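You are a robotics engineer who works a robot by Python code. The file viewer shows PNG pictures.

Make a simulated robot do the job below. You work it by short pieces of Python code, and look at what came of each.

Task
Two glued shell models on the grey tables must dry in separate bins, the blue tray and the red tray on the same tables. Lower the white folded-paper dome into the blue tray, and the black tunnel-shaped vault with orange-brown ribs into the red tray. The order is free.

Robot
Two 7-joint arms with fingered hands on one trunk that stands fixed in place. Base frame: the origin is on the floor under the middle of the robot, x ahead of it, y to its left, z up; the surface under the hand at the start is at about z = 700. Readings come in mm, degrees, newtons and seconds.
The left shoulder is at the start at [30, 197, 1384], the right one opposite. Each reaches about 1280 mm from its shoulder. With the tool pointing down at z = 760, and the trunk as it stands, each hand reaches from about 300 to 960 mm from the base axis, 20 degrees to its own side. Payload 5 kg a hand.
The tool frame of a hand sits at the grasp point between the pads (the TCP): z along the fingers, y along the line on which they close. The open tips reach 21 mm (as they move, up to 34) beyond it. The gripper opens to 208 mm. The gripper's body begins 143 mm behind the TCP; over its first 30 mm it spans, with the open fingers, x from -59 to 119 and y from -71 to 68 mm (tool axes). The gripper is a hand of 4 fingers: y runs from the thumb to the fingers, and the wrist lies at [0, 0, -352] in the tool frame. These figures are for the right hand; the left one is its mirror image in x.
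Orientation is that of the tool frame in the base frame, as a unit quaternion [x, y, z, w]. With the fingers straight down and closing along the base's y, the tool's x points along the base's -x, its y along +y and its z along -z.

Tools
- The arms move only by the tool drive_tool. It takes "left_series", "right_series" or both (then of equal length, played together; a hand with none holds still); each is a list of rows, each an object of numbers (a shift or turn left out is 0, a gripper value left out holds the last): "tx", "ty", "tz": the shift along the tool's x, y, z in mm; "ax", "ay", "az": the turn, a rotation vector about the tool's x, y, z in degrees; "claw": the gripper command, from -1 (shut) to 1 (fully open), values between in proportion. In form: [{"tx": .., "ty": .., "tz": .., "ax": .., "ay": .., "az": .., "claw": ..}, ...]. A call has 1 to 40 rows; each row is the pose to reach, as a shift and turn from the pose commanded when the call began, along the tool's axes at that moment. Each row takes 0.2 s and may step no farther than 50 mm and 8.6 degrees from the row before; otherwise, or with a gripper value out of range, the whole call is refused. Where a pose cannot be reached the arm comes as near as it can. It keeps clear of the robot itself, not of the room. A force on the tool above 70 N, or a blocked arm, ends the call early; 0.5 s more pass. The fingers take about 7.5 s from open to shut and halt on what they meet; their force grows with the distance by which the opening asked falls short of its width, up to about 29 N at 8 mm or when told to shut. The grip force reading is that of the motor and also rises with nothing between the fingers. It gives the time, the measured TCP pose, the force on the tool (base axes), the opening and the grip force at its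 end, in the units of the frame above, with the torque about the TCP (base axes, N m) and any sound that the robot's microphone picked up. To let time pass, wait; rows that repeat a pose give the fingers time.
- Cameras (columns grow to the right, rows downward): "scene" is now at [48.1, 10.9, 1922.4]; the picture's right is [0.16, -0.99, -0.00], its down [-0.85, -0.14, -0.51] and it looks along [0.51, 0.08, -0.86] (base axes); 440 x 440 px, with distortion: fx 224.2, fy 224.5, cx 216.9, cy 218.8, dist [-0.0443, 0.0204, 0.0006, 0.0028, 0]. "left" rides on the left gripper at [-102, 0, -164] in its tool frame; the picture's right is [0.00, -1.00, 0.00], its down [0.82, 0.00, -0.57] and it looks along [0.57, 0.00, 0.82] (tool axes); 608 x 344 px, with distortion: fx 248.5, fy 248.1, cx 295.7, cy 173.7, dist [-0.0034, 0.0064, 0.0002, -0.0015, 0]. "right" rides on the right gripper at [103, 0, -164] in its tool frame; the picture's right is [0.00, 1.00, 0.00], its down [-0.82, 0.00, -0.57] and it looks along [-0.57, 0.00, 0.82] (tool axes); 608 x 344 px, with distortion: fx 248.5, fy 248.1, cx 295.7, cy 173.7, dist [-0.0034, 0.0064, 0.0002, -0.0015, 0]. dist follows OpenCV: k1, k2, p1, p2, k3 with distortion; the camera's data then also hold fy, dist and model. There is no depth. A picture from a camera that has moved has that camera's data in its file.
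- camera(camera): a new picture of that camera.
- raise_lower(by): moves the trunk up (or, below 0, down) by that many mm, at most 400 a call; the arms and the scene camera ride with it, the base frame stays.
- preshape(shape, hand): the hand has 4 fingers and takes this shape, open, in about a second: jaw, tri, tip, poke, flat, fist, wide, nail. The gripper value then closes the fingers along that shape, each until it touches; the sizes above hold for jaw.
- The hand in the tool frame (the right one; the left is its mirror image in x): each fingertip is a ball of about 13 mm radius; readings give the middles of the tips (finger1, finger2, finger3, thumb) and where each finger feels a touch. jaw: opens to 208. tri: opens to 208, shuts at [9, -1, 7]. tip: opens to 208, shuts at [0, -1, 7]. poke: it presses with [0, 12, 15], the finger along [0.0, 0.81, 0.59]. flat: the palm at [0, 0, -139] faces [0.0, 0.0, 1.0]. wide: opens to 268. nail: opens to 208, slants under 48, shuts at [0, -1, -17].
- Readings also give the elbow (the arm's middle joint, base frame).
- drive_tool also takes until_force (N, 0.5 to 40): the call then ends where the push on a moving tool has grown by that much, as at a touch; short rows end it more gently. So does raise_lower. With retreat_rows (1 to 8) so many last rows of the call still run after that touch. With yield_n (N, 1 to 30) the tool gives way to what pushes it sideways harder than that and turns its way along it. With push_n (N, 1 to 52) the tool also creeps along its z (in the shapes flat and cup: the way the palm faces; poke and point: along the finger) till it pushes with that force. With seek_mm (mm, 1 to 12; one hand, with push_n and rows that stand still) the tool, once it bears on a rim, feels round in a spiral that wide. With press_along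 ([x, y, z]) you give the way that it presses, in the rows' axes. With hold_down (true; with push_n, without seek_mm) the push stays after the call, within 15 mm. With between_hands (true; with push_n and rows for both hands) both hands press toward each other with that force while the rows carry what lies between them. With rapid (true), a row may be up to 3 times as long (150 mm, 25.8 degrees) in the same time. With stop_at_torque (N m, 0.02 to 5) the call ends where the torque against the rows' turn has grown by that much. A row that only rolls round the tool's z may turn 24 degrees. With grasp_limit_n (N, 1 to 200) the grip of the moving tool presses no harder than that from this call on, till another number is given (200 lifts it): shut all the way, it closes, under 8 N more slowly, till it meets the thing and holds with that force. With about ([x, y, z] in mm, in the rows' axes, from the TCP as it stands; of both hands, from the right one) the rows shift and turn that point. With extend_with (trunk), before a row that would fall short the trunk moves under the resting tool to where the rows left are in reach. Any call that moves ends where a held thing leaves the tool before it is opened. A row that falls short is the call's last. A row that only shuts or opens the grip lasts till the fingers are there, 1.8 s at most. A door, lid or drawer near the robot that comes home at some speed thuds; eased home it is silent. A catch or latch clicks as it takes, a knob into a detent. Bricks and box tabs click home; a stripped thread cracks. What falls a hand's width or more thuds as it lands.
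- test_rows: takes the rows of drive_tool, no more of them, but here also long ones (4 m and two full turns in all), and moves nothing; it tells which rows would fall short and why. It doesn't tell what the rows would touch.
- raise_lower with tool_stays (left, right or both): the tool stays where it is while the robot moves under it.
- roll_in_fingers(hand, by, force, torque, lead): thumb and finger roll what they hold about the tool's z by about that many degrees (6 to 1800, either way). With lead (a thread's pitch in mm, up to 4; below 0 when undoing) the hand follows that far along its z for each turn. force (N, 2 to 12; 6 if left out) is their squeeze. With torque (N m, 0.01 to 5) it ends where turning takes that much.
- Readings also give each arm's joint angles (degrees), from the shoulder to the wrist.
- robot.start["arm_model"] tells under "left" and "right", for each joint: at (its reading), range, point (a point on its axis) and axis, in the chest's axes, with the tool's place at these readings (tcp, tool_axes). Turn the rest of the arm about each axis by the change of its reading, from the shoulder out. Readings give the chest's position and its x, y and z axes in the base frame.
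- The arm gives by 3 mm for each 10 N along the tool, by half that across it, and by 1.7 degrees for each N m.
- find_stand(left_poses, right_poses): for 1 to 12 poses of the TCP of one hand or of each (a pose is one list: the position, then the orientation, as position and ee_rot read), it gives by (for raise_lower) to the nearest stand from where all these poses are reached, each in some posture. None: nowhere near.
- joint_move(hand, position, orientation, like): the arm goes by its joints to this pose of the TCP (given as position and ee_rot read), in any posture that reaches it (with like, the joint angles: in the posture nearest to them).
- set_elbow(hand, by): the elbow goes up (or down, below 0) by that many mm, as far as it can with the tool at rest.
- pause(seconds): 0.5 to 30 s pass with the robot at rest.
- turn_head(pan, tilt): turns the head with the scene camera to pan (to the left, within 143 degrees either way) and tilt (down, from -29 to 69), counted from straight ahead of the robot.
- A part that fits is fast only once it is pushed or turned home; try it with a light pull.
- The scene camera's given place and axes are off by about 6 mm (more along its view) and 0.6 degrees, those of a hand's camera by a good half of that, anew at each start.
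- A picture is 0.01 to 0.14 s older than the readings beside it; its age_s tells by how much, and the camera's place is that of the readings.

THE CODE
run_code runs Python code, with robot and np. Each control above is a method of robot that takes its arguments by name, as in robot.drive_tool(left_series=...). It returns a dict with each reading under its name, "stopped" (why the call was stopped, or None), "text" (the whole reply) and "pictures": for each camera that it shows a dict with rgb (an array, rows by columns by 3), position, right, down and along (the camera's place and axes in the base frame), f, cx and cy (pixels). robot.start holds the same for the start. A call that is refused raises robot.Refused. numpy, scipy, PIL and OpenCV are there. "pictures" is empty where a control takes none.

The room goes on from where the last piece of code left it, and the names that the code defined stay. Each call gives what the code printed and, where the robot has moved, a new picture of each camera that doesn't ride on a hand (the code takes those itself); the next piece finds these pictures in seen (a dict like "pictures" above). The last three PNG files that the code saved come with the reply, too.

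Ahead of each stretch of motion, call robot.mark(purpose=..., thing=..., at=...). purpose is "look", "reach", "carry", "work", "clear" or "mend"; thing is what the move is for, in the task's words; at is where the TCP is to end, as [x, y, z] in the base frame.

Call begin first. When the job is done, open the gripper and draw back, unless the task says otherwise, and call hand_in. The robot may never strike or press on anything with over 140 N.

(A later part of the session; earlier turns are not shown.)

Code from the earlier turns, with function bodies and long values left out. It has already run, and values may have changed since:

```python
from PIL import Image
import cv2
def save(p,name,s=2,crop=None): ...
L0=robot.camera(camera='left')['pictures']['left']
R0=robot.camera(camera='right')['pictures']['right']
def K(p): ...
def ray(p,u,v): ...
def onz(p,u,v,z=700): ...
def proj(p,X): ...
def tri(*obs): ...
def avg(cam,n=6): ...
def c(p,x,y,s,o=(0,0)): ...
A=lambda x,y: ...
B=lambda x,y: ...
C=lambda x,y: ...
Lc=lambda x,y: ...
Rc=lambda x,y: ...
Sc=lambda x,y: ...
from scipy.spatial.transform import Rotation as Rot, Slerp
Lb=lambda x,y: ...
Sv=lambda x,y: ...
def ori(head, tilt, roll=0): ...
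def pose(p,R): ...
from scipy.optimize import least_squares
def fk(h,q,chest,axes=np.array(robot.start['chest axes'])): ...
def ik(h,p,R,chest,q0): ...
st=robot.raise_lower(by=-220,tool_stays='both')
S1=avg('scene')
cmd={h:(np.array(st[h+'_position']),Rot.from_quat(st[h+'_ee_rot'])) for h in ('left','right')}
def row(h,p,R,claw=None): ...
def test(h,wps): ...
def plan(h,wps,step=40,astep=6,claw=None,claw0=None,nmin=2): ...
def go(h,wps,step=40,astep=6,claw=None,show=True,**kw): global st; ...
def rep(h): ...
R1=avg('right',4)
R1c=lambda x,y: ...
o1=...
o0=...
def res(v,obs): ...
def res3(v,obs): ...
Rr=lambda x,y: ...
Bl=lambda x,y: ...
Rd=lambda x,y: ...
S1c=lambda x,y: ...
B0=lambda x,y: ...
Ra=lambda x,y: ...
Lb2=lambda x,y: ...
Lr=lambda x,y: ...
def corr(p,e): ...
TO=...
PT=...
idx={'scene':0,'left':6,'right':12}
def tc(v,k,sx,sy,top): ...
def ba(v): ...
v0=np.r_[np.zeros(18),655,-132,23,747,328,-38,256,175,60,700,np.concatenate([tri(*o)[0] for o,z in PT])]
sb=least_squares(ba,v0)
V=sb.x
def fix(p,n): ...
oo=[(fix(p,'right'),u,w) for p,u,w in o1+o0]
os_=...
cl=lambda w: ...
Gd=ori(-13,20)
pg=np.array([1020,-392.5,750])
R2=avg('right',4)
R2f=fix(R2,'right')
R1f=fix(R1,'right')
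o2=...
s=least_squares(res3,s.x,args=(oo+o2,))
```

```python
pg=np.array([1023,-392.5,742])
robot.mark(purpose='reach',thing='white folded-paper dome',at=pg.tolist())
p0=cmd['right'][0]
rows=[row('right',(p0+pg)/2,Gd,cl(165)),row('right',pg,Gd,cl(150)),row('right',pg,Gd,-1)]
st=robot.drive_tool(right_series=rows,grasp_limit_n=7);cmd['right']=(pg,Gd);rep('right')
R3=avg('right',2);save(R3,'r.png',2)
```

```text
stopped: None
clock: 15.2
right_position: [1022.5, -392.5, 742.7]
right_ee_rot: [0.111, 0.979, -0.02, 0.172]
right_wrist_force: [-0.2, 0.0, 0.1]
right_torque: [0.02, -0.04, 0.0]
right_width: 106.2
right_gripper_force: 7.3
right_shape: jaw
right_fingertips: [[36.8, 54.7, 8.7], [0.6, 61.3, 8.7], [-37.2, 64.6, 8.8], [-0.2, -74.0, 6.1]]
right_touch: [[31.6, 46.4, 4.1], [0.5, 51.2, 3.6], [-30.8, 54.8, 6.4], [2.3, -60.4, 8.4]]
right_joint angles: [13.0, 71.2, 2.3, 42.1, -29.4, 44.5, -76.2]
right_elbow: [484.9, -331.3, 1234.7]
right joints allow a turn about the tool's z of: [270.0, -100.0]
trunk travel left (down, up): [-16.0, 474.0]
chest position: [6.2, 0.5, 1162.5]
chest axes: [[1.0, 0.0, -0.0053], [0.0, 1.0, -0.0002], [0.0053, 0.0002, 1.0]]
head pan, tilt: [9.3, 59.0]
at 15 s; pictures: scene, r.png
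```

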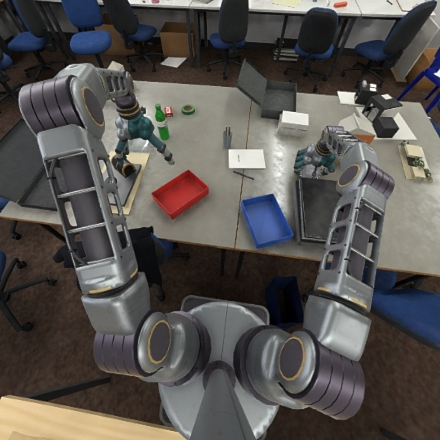

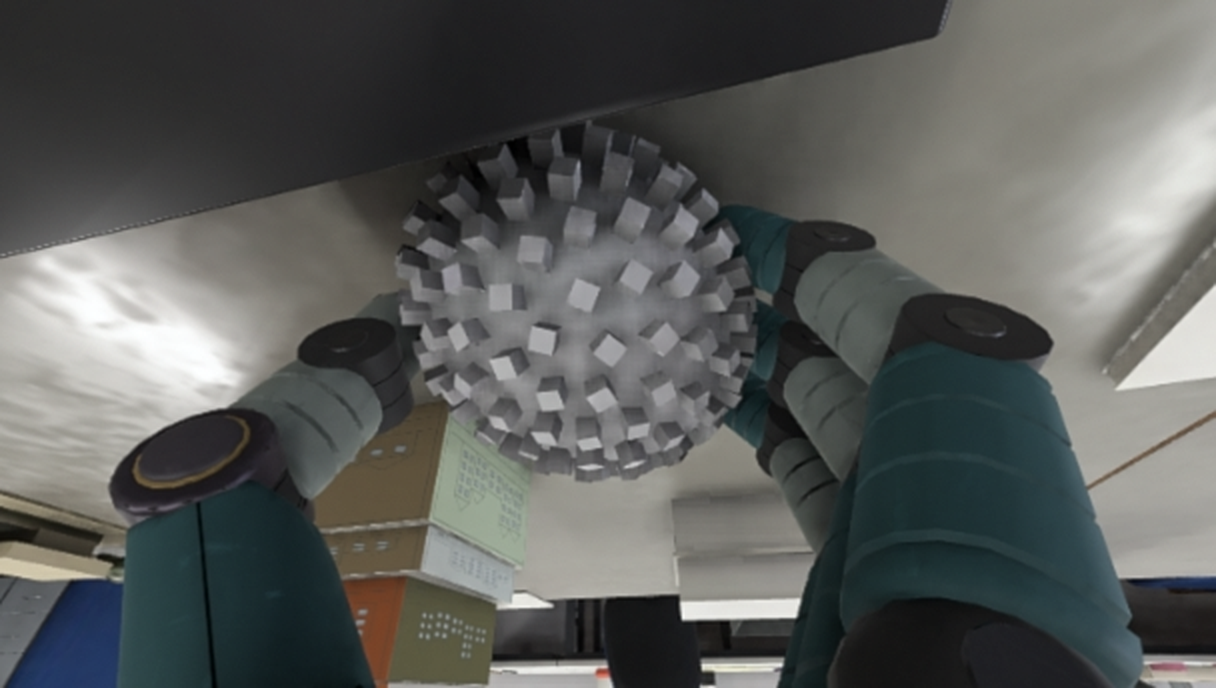

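```python
robot.mark(purpose='carry',thing='white folded-paper dome',at=[651,-143,748])
go('right',[([1021,-391,830],Gd),([1010,-383,885],ori(-14,20))],step=22)
R4=avg('right',2);save(R4,'r.png',2)
print(test('right',[([651,-143,885],ori(-46.4,20)),([651,-143,745],ori(-46.4,20))]))
```

```text
stopped: None
clock: 17.6
right_position: [1008.1, -380.8, 886.9]
right_ee_rot: [0.117, 0.978, -0.021, 0.174]
right_wrist_force: [-0.1, 0.2, -1.4]
right_torque: [0.0, 0.04, 0.01]
right_width: 105.9
right_gripper_force: 6.6
right_shape: jaw
right_fingertips: [[36.8, 54.7, 8.7], [0.6, 61.3, 8.7], [-37.2, 64.6, 8.8], [-0.2, -74.0, 6.1]]
right_touch: [[31.9, 46.5, 4.8], [-0.7, 50.7, 4.1], [-31.5, 54.8, 6.7], [1.3, -60.2, 8.5]]
right_joint angles: [9.1, 58.9, 1.9, 49.8, -29.0, 50.1, -73.7]
right_elbow: [456.0, -332.5, 1338.9]
right joints allow a turn about the tool's z of: [270.0, -110.0]
trunk travel left (down, up): [-16.0, 474.0]
chest position: [6.2, 0.5, 1162.5]
chest axes: [[1.0, 0.0, -0.0053], [0.0, 1.0, -0.0002], [0.0053, 0.0002, 1.0]]
head pan, tilt: [9.3, 59.0]
every row is in reach
right fingertips at the last pose, as now bent (base frame): [[668.0, -82.0, 724.0], [696.0, -103.0, 737.0], [723.0, -125.0, 750.0], [597.0, -195.0, 740.0]]
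at 18 s; pictures: scene, r.png
```

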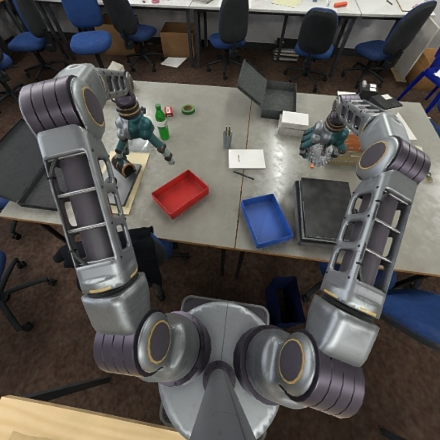

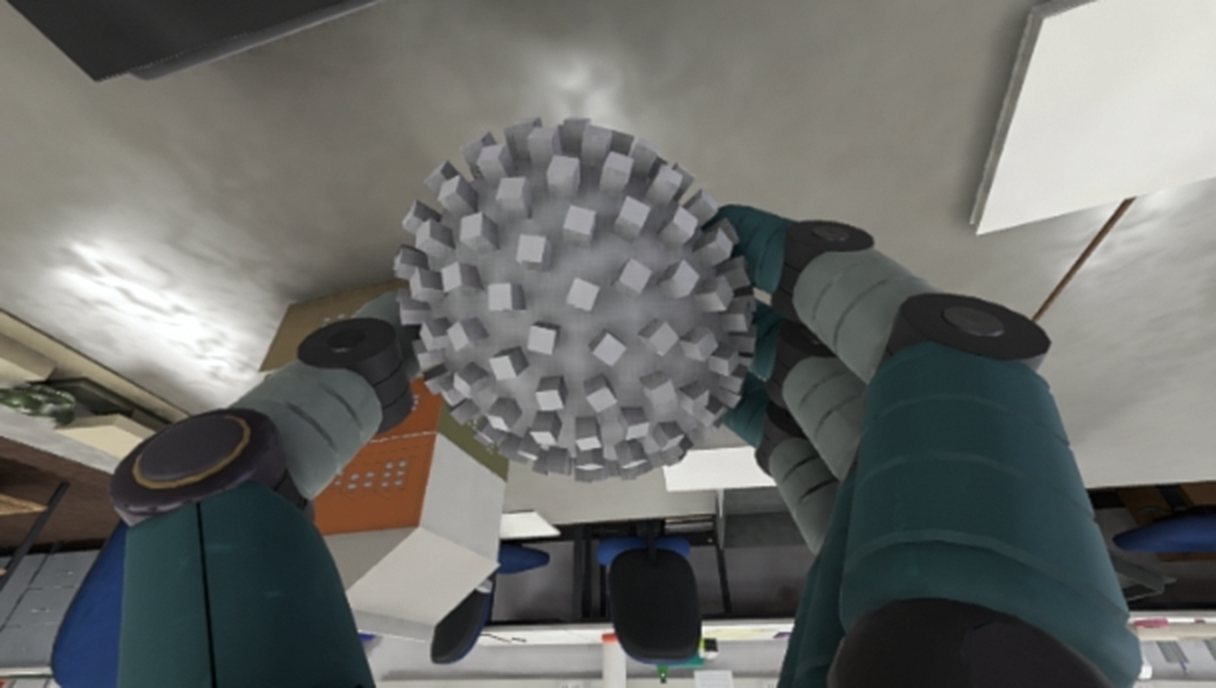

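```python
Gb=ori(-58,20);dc=np.array([-2,-3.5,7.3])
pb=np.array([653.4,-145.6,0])-Gb.apply(dc);pb[2]=835;print(pb)
print(test('right',[(pb,Gb),(pb-[0,0,90],Gb)]))
robot.mark(purpose='carry',thing='white folded-paper dome',at=[float(pb[0]),float(pb[1]),746])
go('right',[([750,-200,885],ori(-48,20)),(pb,Gb)],step=35,astep=5)
R5=avg('right',4);save(R5,'r.png',2)
S2=avg('scene');save(S2,'a.png',8,(210,150,330,270))
```

```text
[ 654.05 -140.03  835.  ]
every row is in reach
right fingertips at the last pose, as now bent (base frame): [[683.0, -84.0, 725.0], [706.0, -110.0, 737.0], [728.0, -138.0, 750.0], [591.0, -181.0, 740.0]]
stopped: None
clock: 21.3
right_position: [652.0, -140.4, 835.7]
right_ee_rot: [0.477, 0.861, -0.086, 0.153]
right_wrist_force: [0.3, -0.4, -1.0]
right_torque: [-0.02, 0.03, -0.03]
right_width: 105.9
right_gripper_force: 6.7
right_shape: jaw
right_fingertips: [[36.8, 54.7, 8.7], [0.6, 61.3, 8.7], [-36.6, 63.9, 9.3], [-0.2, -74.0, 6.1]]
right_touch: [[32.5, 47.0, 5.6], [0.1, 51.1, 4.1], [-32.3, 54.7, 7.3], [2.7, -61.5, 8.4]]
right_joint angles: [-39.9, 45.8, -31.1, 113.8, -36.1, 29.8, 15.5]
right_elbow: [326.5, -97.2, 1527.0]
right joints allow a turn about the tool's z of: [230.0, -210.0]
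trunk travel left (down, up): [-16.0, 474.0]
chest position: [5.6, 1.6, 1162.6]
chest axes: [[1.0, 0.0, -0.0044], [0.0, 1.0, -0.0013], [0.0044, 0.0013, 1.0]]
head pan, tilt: [9.3, 59.0]
at 21 s; pictures: scene, r.png, a.png
```

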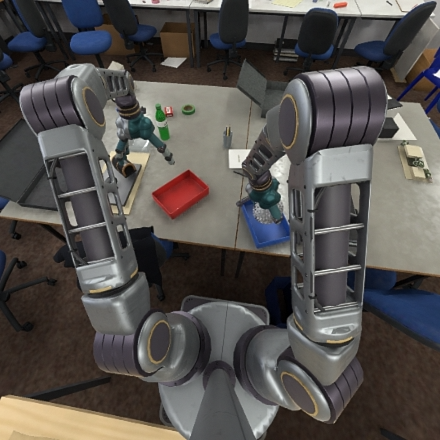

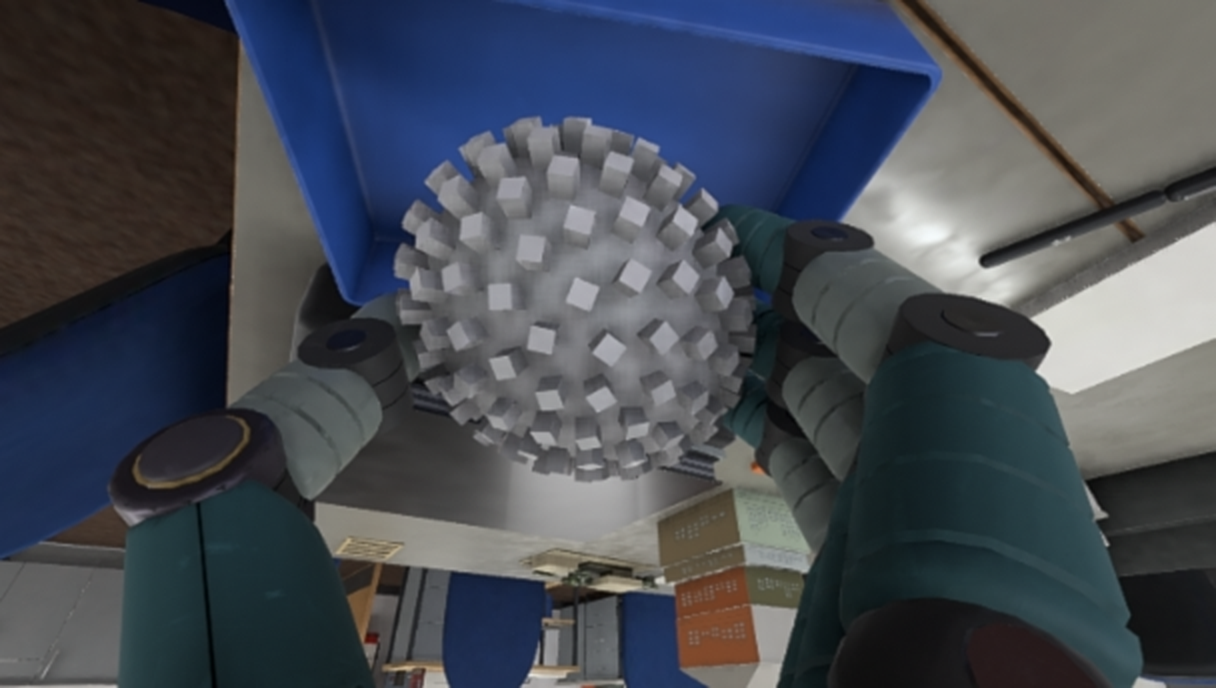

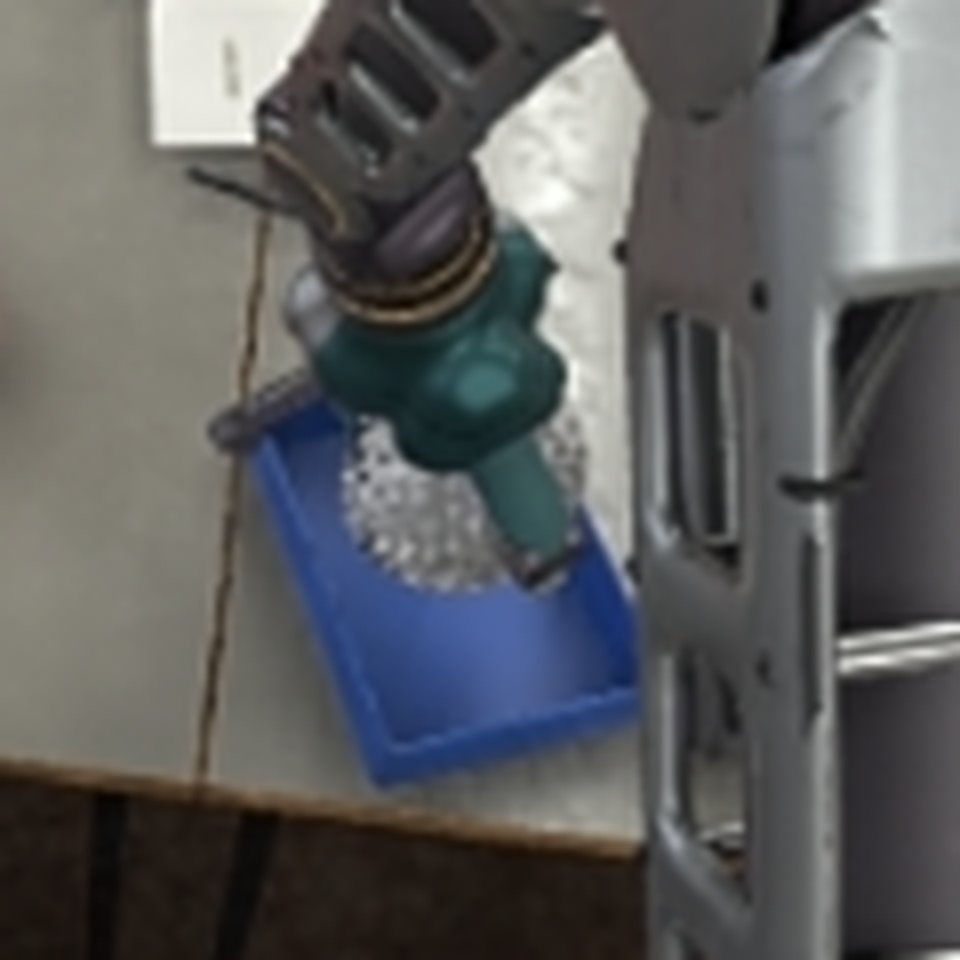

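```python
def overlay(p,name,s,lines=(),dots=(),crop=None):
    a=p['rgb'];o=np.zeros(2)
    if crop:a=a[crop[1]:crop[3],crop[0]:crop[2]];o=np.array(crop[:2])
    im=cv2.resize(np.ascontiguousarray(a),None,fx=s,fy=s,interpolation=cv2.INTER_CUBIC)
    for l in lines:
        q=((proj(p,l)-o+.5)*s).astype(np.int32);cv2.polylines(im,[q],True,(255,255,0),1)
    for d in dots:
        for q in ((proj(p,d)-o+.5)*s).astype(int): cv2.circle(im,tuple(int(v) for v in q),1,(255,0,0),-1)
    Image.fromarray(im).save(name)
def trayl(k,top): return np.array([tc(V,k,sx,sy,top) for sx,sy in [(1,1),(1,-1),(-1,-1),(-1,1)]])
def cur(h): return np.array(st[h+'_position']),Rot.from_quat(st[h+'_ee_rot'])
th,ph=np.meshgrid(np.radians(np.arange(0,360,10)),np.radians(np.arange(-30,90,10)))
E=np.c_[(np.cos(th)*np.cos(ph)).ravel(),(np.sin(th)*np.cos(ph)).ravel(),np.sin(ph).ravel()]*s.x[3:6]
E=Rot.from_euler('z',s.x[6],degrees=True).apply(E)+s.x[:3];Et=Gd.inv().apply(E-[1022.5,-392.5,742.7])
p,R=cur('right');Ew=p+R.apply(Et)
R5f=fix(R5,'right');S2f=fix(S2,'scene')
overlay(R5f,'r.png',2,[trayl(0,1),trayl(0,0)],[Ew]);overlay(S2f,'a.png',8,[trayl(0,1)],[Ew],(210,150,330,270))
Tq=Rot.from_euler('z',-V[20],degrees=True);e=Tq.apply(Ew-[V[18],V[19],0]);print(e.min(0),e.max(0))
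for xy in [(944,72),(347,305)]: print(Tq.apply(onz(*c(R5f,*xy,2),761.5)-[V[18],V[19],0]),Tq.apply(onz(*c(R5,*xy,2),760)-[V[18],V[19],0]))
```

```text
[-68.02 -73.86 797.88] [ 71.29  76.92 890.97]
[124.46  84.4  761.5 ] [123.56  82.04 760.  ]
[-132.24  -90.94  761.5 ] [-135.55  -94.32  760.  ]
at 21 s; pictures: r.png, a.png
```

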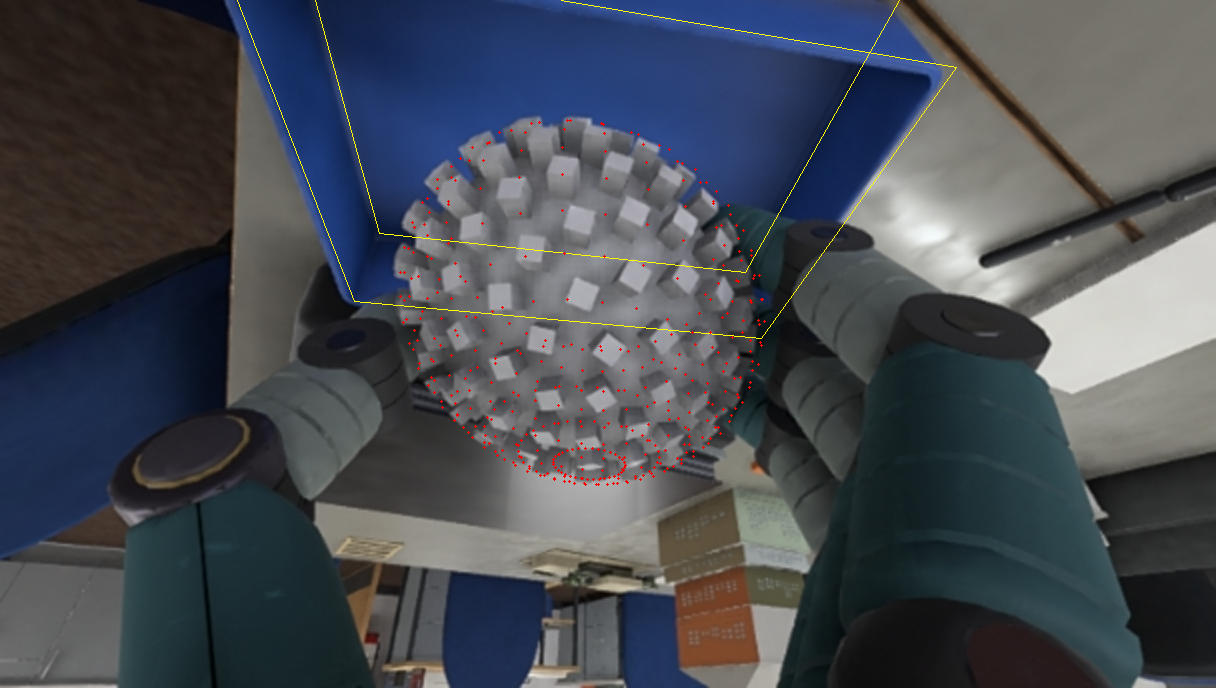

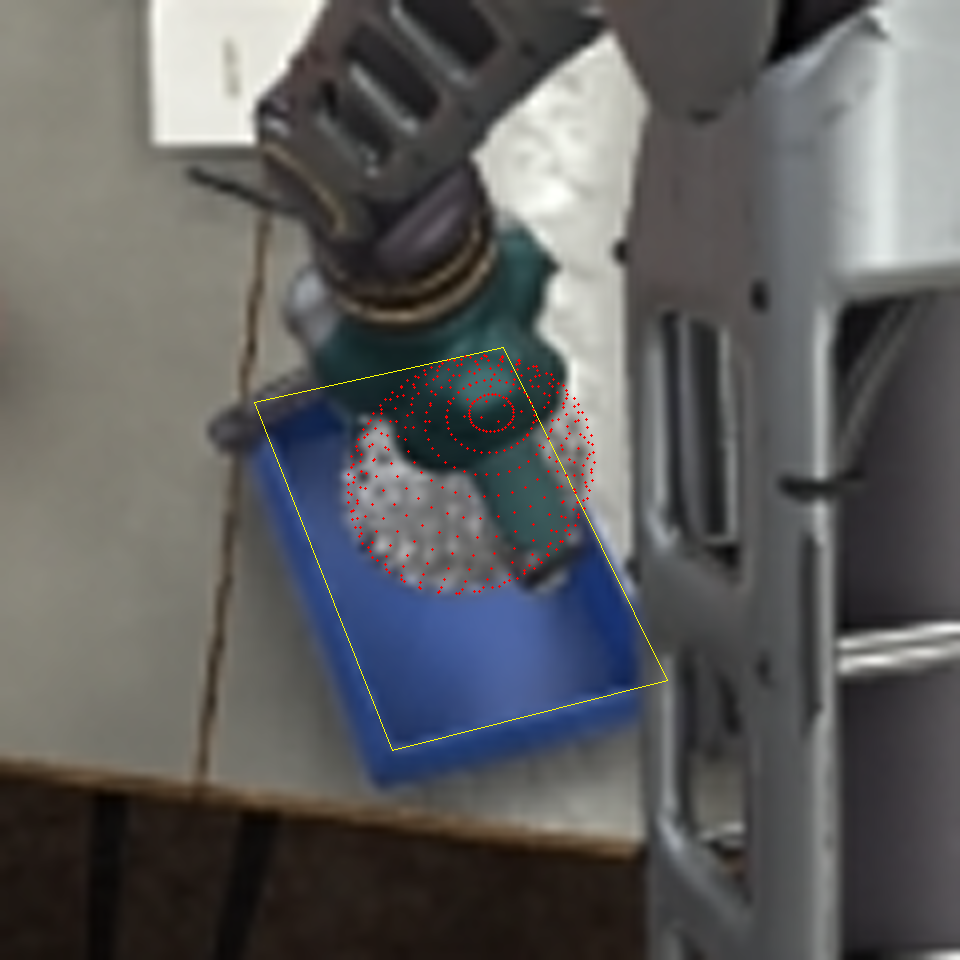

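```python
pb2=pb+[-1.5,-4,0]
robot.mark(purpose='carry',thing='white folded-paper dome',at=[float(pb2[0]),float(pb2[1]),745])
go('right',[([pb2[0],pb2[1],812],Gb),([pb2[0],pb2[1],739],Gb)],step=5,until_force=2.5)
R6=avg('right',2);save(R6,'r.png',2)
```

```text
stopped: stopped in row 25 (right hand): the force on the tool changed by as much as was asked; the commanded pose now lies on the row's line, as far along as the tool got
clock: 26.8
right_position: [649.9, -143.2, 744.3]
right_ee_rot: [0.477, 0.862, -0.084, 0.151]
right_wrist_force: [0.0, 0.0, -0.5]
right_torque: [0.0, 0.0, 0.03]
right_width: 105.4
right_gripper_force: 7.2
right_shape: jaw
right_fingertips: [[36.5, 53.7, 7.6], [0.6, 61.3, 8.7], [-36.8, 64.8, 8.5], [-0.2, -74.0, 6.1]]
right_touch: [[32.2, 44.9, 3.6], [-0.2, 50.9, 3.0], [-31.5, 55.0, 7.4], [2.2, -61.1, 7.4]]
right_joint angles: [-38.1, 55.6, -32.4, 113.2, -36.8, 20.4, 19.4]
right_elbow: [371.6, -54.6, 1468.3]
right joints allow a turn about the tool's z of: [230.0, -220.0]
trunk travel left (down, up): [-16.0, 474.0]
chest position: [5.6, 1.8, 1162.5]
chest axes: [[1.0, 0.0, -0.0044], [0.0, 1.0, -0.0016], [0.0044, 0.0016, 1.0]]
head pan, tilt: [9.3, 59.0]
stopped in row 25 (right hand): the force on the tool changed by as much as was asked; the commanded pose now lies on the row's line, as far along as the tool got
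at 27 s; pictures: scene, r.png
```

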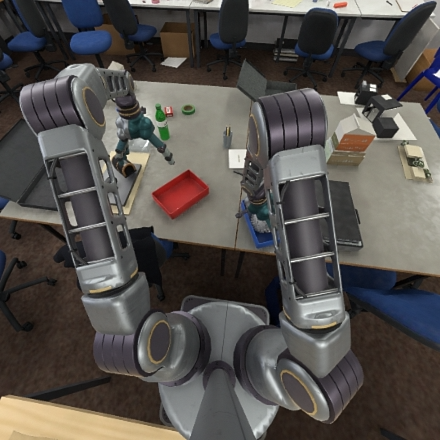

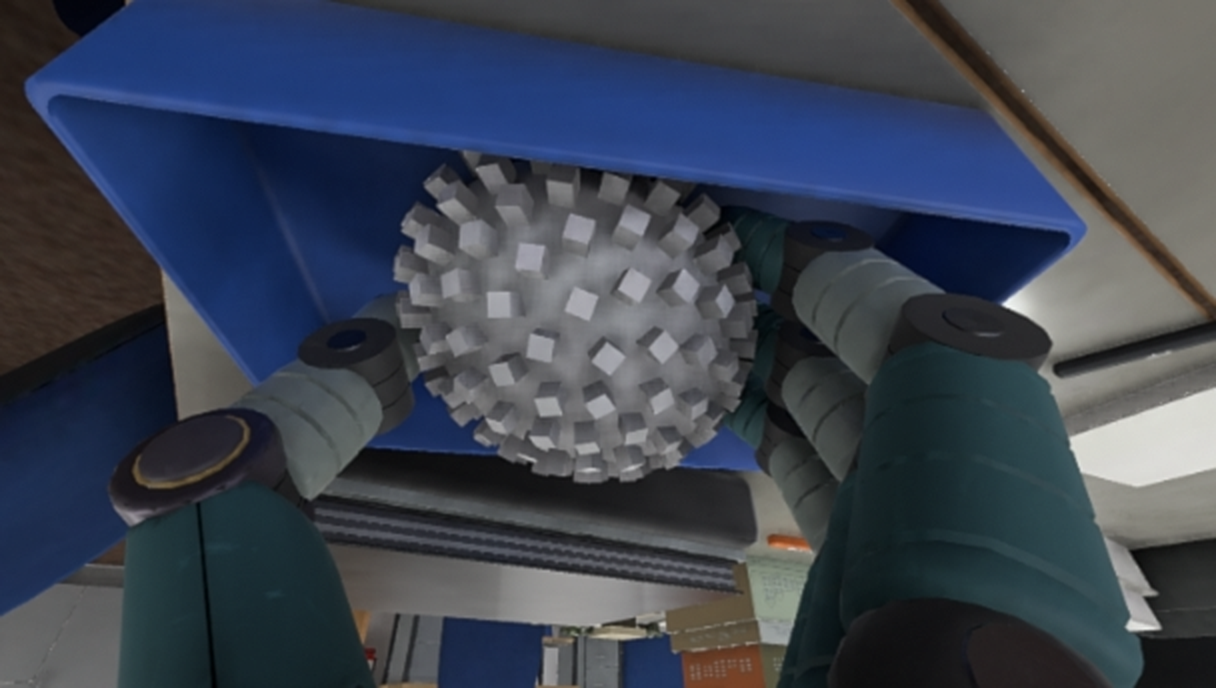

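```python
robot.mark(purpose='clear',thing='white folded-paper dome',at=[580,-430,950])
st=robot.drive_tool(right_series=[dict(claw=cl(152))]);rep('right')
if st['right_width']>140 and 'right_touch' not in st:
    p=cmd['right'][0]
    go('right',[(p+[0,0,110],Gb),(p+[-8,-25,170],ori(-52,18)),([580,-430,950],ori(-15,8))],step=35);
R7=avg('right',2);save(R7,'r.png',2)
S3=avg('scene');save(S3,'a.png',8,(210,150,330,270))
```

```text
stopped: None
clock: 28.9
right_position: [650.2, -143.6, 746.3]
right_ee_rot: [0.477, 0.862, -0.084, 0.151]
right_wrist_force: [0.2, 0.1, -0.4]
right_mean force: [0.14, -0.12, 0.34]
right_torque: [-0.02, 0.0, 0.0]
right_width: 153.4
right_gripper_force: 0.1
right_shape: jaw
right_fingertips: [[37.6, 89.2, 9.3], [-0.1, 88.5, 9.0], [-37.5, 87.9, 9.0], [0.4, -92.3, 6.4]]
right_joint angles: [-38.2, 55.7, -32.4, 113.2, -36.8, 20.3, 19.5]
right_elbow: [371.6, -54.6, 1468.3]
right joints allow a turn about the tool's z of: [230.0, -220.0]
trunk travel left (down, up): [-16.0, 474.0]
chest position: [5.6, 1.8, 1162.5]
chest axes: [[1.0, 0.0, -0.0044], [0.0, 1.0, -0.0016], [0.0044, 0.0016, 1.0]]
head pan, tilt: [9.3, 59.0]
stopped: None
clock: 32.6
right_position: [578.8, -431.5, 950.1]
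right_ee_rot: [0.131, 0.989, -0.006, 0.071]
right_wrist_force: [0.7, -0.5, 0.4]
right_torque: [0.0, -0.03, 0.0]
right_width: 153.4
right_gripper_force: 0.2
right_shape: jaw
right_fingertips: [[37.6, 89.2, 9.3], [-0.1, 88.5, 9.0], [-37.6, 89.4, 8.7], [0.4, -92.3, 6.4]]
right_joint angles: [4.1, 14.0, -16.0, 116.1, -23.2, 37.3, -78.6]
right_elbow: [184.9, -376.2, 1581.8]
right joints allow a turn about the tool's z of: [320.0, -100.0]
trunk travel left (down, up): [-16.0, 474.0]
chest position: [3.9, 0.3, 1161.1]
chest axes: [[1.0, 0.0, -0.0038], [0.0, 1.0, 0.0], [0.0038, 0.0, 1.0]]
head pan, tilt: [9.3, 59.0]
at 33 s; pictures: scene, r.png, a.png
```

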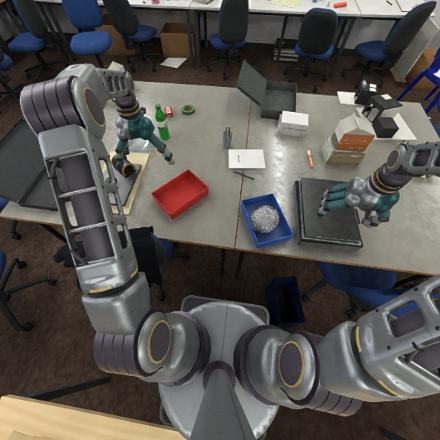

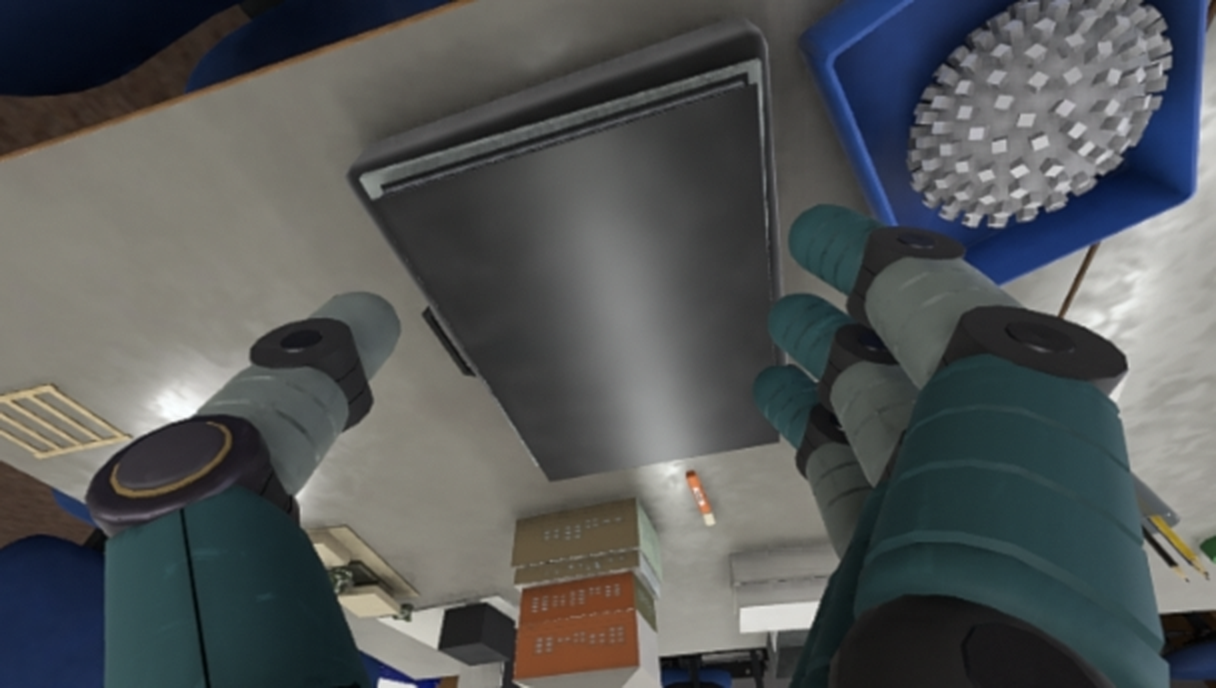

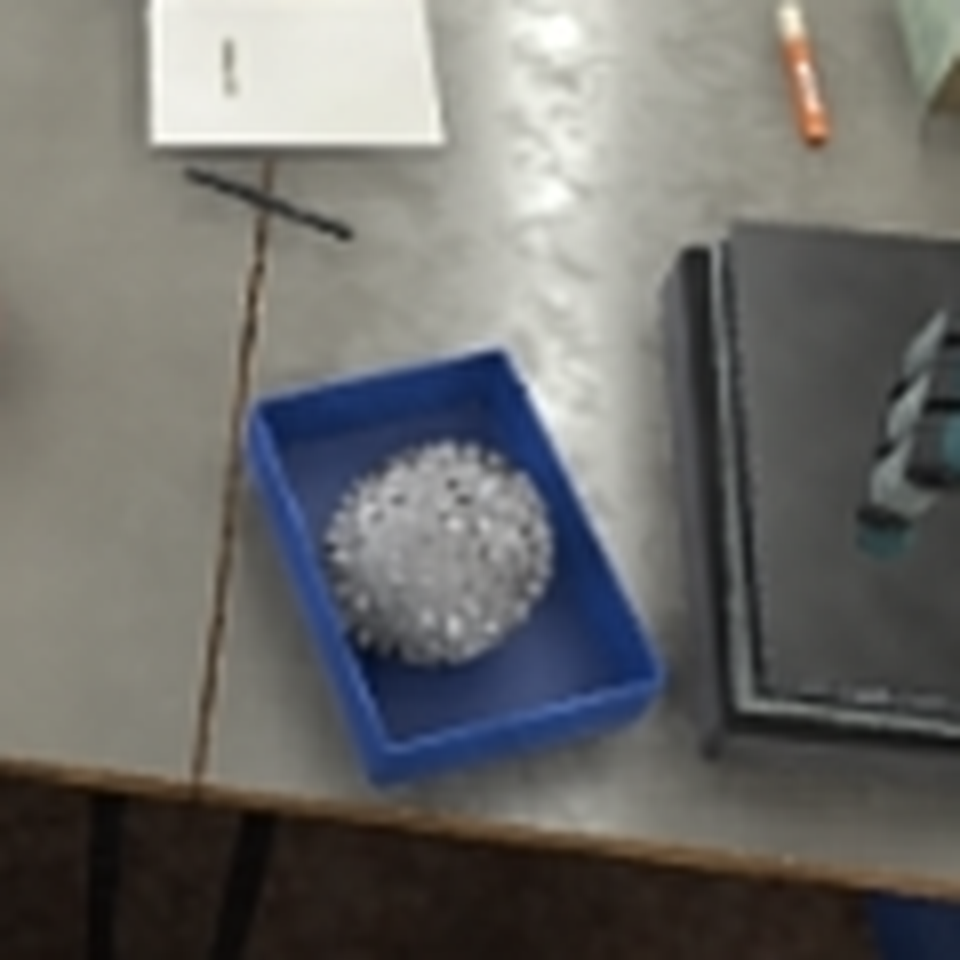

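```python
print(cur('left')[0],cmd['left'][0])
robot.mark(purpose='reach',thing='black tunnel-shaped vault',at=[875,685,895])
go('left',[([875,685,895],ori(56,17))],step=35,astep=6,claw=cl(150))
L1=avg('left',4);save(L1,'l.png',2)
S4=avg('scene');save(S4,'a.png',9,(70,100,180,220))
```

```text
[775.5 462.1 949.2] [776.4 463.1 949.9]
stopped: None
clock: 36.4
left_position: [872.7, 684.7, 895.5]
left_ee_rot: [-0.463, 0.874, 0.07, 0.131]
left_wrist_force: [-0.7, 0.4, 0.0]
left_torque: [-0.02, -0.04, -0.01]
left_width: 150.8
left_gripper_force: 0.1
left_shape: jaw
left_fingertips: [[-37.2, 87.8, 7.9], [0.2, 87.6, 8.0], [36.8, 88.3, 7.2], [0.0, -90.7, 6.2]]
left_joint angles: [12.1, 57.1, -32.9, 46.4, 1.9, 55.4, 118.2]
left_elbow: [435.7, 381.0, 1343.1]
left joints allow a turn about the tool's z of: [310.0, -60.0]
trunk travel left (down, up): [-16.0, 474.0]
chest position: [4.9, 0.8, 1162.0]
chest axes: [[1.0, 0.0, -0.004], [0.0, 1.0, -0.0004], [0.004, 0.0004, 1.0]]
head pan, tilt: [9.3, 59.0]
at 36 s; pictures: scene, l.png, a.png
```

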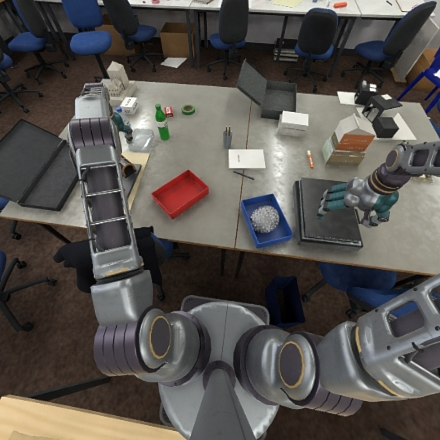

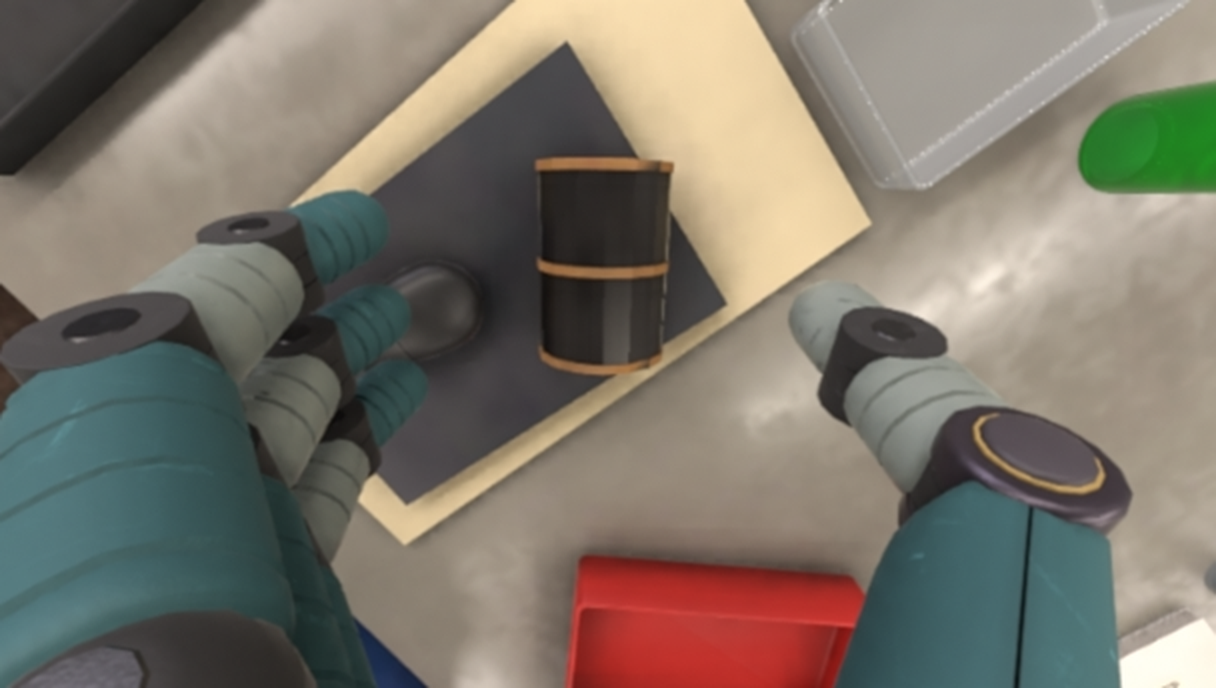

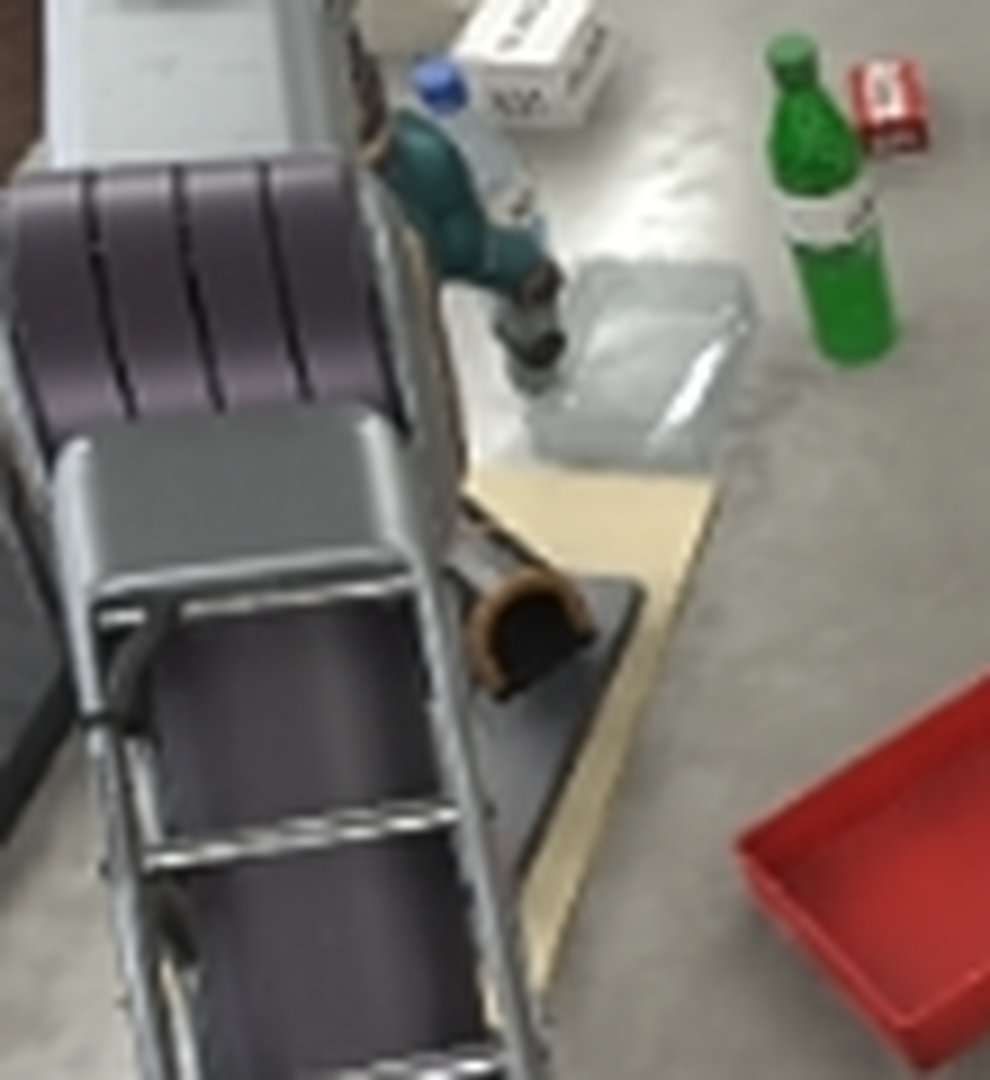

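```python
L1f=fix(L1,'left');L0f=fix(L0,'left');S4f=fix(S4,'scene');S1f=fix(S1,'scene')
l1=lambda x,y:c(L1f,x,y,2);l0=lambda x,y:c(L0f,x,y,2);s4=lambda x,y:c(S4f,x,y,9,(70,100))
print(L1f['position'])
print('laptop corner',tri(l1(408,505),l0(433,328)),'board',tri(l1(406,545),l0(483,355)))
print('laptop far',tri(l1(727,304),s4(641,580)),'board far',tri(l1(871,224),s4(718,483)))
print('tray',tri(l1(577,608),l0(587,268)),tc(V,1,-1,1,1),tri(l1(581,557),l0(589,237)))
print('arch top',tri(l1(603,375),s4(520,568)))
for z in (735,750,765,780,800):
    q=np.array([onz(*l1(*xy),z) for xy in [(535,161),(674,163),(663,359),(539,355),(537,264),(668,267)]]);print(z,q[:4].mean(0),q[4:].mean(0),np.linalg.norm(q[4]-q[5]),np.linalg.norm(q[0]-q[3]),np.degrees(np.arctan2(*(q[0]+q[1]-q[2]-q[3])[[1,0]])))
print('mouse',onz(*l1(483,305),745))
save(L1,'a.png',7,(230,65,380,200));save(S4,'b.png',24,(112,150,147,185))
```

```text
[ 898.86  726.81 1077.73]
laptop corner (array([635.2, 604.1, 730. ]), array([1.4, 1.4])) board (array([593.5, 567.1, 712.9]), array([1.8, 1.8]))
laptop far (array([935.2, 607.2, 729.8]), array([0.8, 0.8])) board far (array([1051.4,  595.1,  710.9]), array([1.5, 1.5]))
tray (array([710. , 465. , 761.8]), array([0.4, 0.4])) [709.87 465.28 761.56] (array([711.4, 463.9, 703.8]), array([0.6, 0.6]))
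arch top (array([851.6, 636. , 816.3]), array([4.6, 4.6]))
735 [877.32 679.92 735.  ] [877.15 679.88 735.  ] 90.1709335685275 132.5535607767014 55.56835350550564
750 [878.26 681.97 750.  ] [878.1  681.94 750.  ] 86.22445637085175 126.75213913922401 55.56835350550568
765 [879.2  684.02 765.  ] [879.05 683.99 765.  ] 82.27797917317585 120.95071750174675 55.56835350550561
780 [880.15 686.07 780.  ] [880.   686.04 780.  ] 78.33150197550017 115.14929586426936 55.56835350550572
800 [881.4  688.81 800.  ] [881.27 688.78 800.  ] 73.06953237859904 107.41406701429969 55.56835350550569
mouse [794.93 704.16 745.  ]
at 36 s; pictures: a.png, b.png
```

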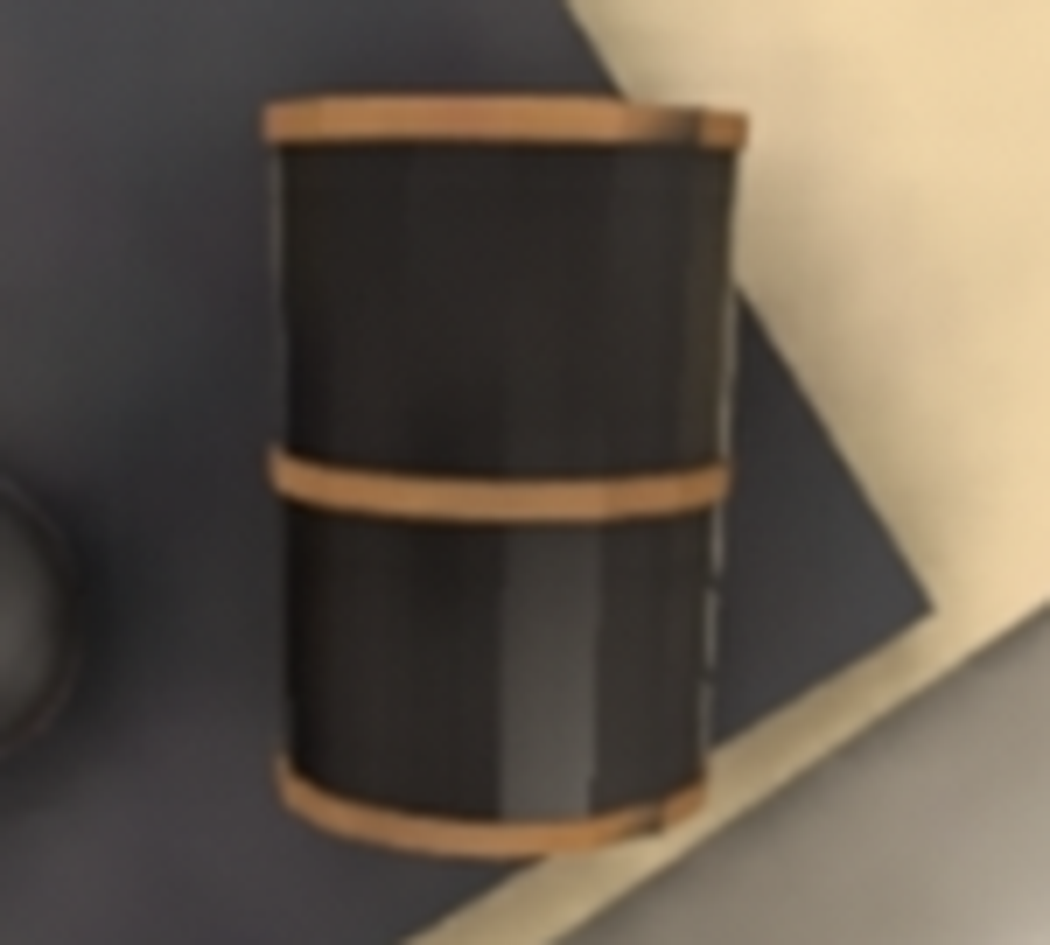

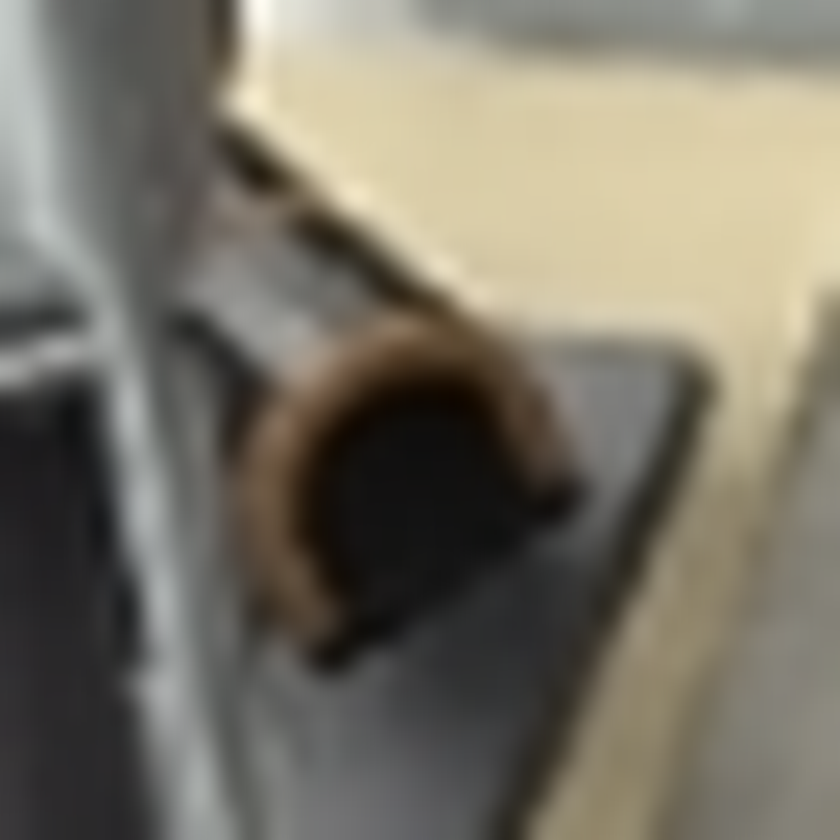

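```python
for t in (8,10,12,14,17):
    G=ori(55.6,t);pv=np.array([879.2,684,760])-G.apply([0,0,8])
    print(t,pv,ik('left',pv,G,np.array(st['chest position']),np.array(st['left_joint angles'])))
    print(test('left',[(pv,G),(pv+[0,0,110],G),([754,318,850],ori(-39,t)),([754,318,738],ori(-39,t))]))
# profile of the near arch, on its end plane
ax_=np.array([np.cos(np.radians(55.6)),np.sin(np.radians(55.6)),0]);ac=np.array([-ax_[1],ax_[0],0]);e0=np.array([879.2,684,0])-61*ax_
for xy in [(765,290),(720,305),(670,315),(665,240),(675,170),(710,90),(760,50),(830,40)]:
    p,u,w=c(L0f,*xy,5);d=ray(p,u,w);X=p['position']+d*((e0-p['position'])@ax_)/(d@ax_);print(xy,(X-e0)@ac,X[2])
```

```text
8 [878.57 683.08 767.92] (array([ 25.52,  78.74, -26.47,  10.75,   4.84,  74.24, 117.12]), np.float64(10.65784598872894))
left hand would fall short: row 1, 2 (row 1: the arm is stretched; short by 16.0 mm and 1.0 degrees; another posture of the arm reaches the last pose; with extend_with the robot looks for a place from which the rows are in reach)
left fingertips at the last pose, as now bent (base frame): [[837.0, 362.0, 737.0], [808.0, 385.0, 731.0], [780.0, 408.0, 726.0], [696.0, 246.0, 733.0]]
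10 [878.42 682.85 767.88] (array([ 24.86,  78.71, -28.59,  11.6 ,   5.91,  72.11, 117.51]), np.float64(0.3765028958260108))
every row is in reach
left fingertips at the last pose, as now bent (base frame): [[837.0, 362.0, 738.0], [809.0, 385.0, 731.0], [780.0, 408.0, 725.0], [696.0, 246.0, 733.0]]
12 [878.26 682.63 767.83] (array([ 20.68,  72.12, -29.41,  27.95,   4.97,  61.72, 117.47]), np.float64(0.010655182930897544))
every row is in reach
left fingertips at the last pose, as now bent (base frame): [[837.0, 362.0, 739.0], [809.0, 385.0, 731.0], [781.0, 407.0, 724.0], [696.0, 246.0, 733.0]]
14 [878.11 682.4  767.76] (array([ 18.51,  69.44, -30.22,  35.23,   4.19,  56.  , 118.04]), np.float64(0.004560064077497131))
every row is in reach
left fingertips at the last pose, as now bent (base frame): [[837.0, 362.0, 740.0], [809.0, 385.0, 732.0], [781.0, 407.0, 723.0], [696.0, 246.0, 733.0]]
17 [877.88 682.07 767.65] (array([ 15.86,  66.83, -31.58,  43.11,   3.09,  48.97, 119.25]), np.float64(0.0010149440672628787))
every row is in reach
left fingertips at the last pose, as now bent (base frame): [[837.0, 362.0, 742.0], [809.0, 384.0, 732.0], [782.0, 407.0, 721.0], [696.0, 246.0, 733.0]]
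(765, 290) 39.77685300652619 741.1502124297463
(720, 305) 38.81507022146137 765.9275769037586
(670, 315) 35.85222548476913 791.0785383030119
(665, 240) 14.18118575186079 803.6433963961366
(675, 170) -2.76703252439202 807.8229584362418
(710, 90) -19.909632835999528 802.5565009513052
(760, 50) -27.85752776863124 785.6453880947029
(830, 40) -29.23765854577952 751.5679824150518
at 36 s; pictures: scene
```

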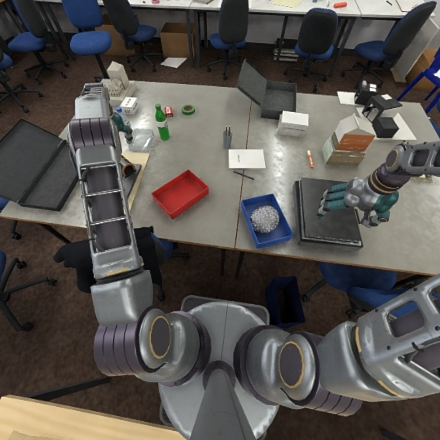

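```python
Gv=ori(55.6,15);pv=np.array([879.5,683,768.])
robot.mark(purpose='reach',thing='black tunnel-shaped vault',at=pv.tolist())
go('left',[([879.5,683,835],Gv),(pv,Gv)],step=13,claw=cl(103))
L2=avg('left',2);save(L2,'l.png',2)
```

```text
stopped: None
clock: 39.4
left_position: [876.8, 681.0, 769.0]
left_ee_rot: [-0.463, 0.877, 0.059, 0.117]
left_wrist_force: [-0.3, 0.1, 0.3]
left_torque: [-0.03, -0.03, 0.02]
left_width: 102.5
left_gripper_force: 0.0
left_shape: jaw
left_fingertips: [[-38.0, 64.7, 7.7], [0.2, 63.9, 7.9], [36.9, 63.8, 8.7], [0.4, -66.7, 5.5]]
left_joint angles: [16.8, 66.7, -30.9, 41.4, 4.0, 51.8, 118.1]
left_elbow: [456.9, 396.3, 1257.3]
left joints allow a turn about the tool's z of: [310.0, -60.0]
trunk travel left (down, up): [-16.0, 474.0]
chest position: [5.2, 0.9, 1162.0]
chest axes: [[1.0, 0.0, -0.0042], [0.0, 1.0, -0.0005], [0.0042, 0.0005, 1.0]]
head pan, tilt: [9.3, 59.0]
at 39 s; pictures: scene, l.png
```

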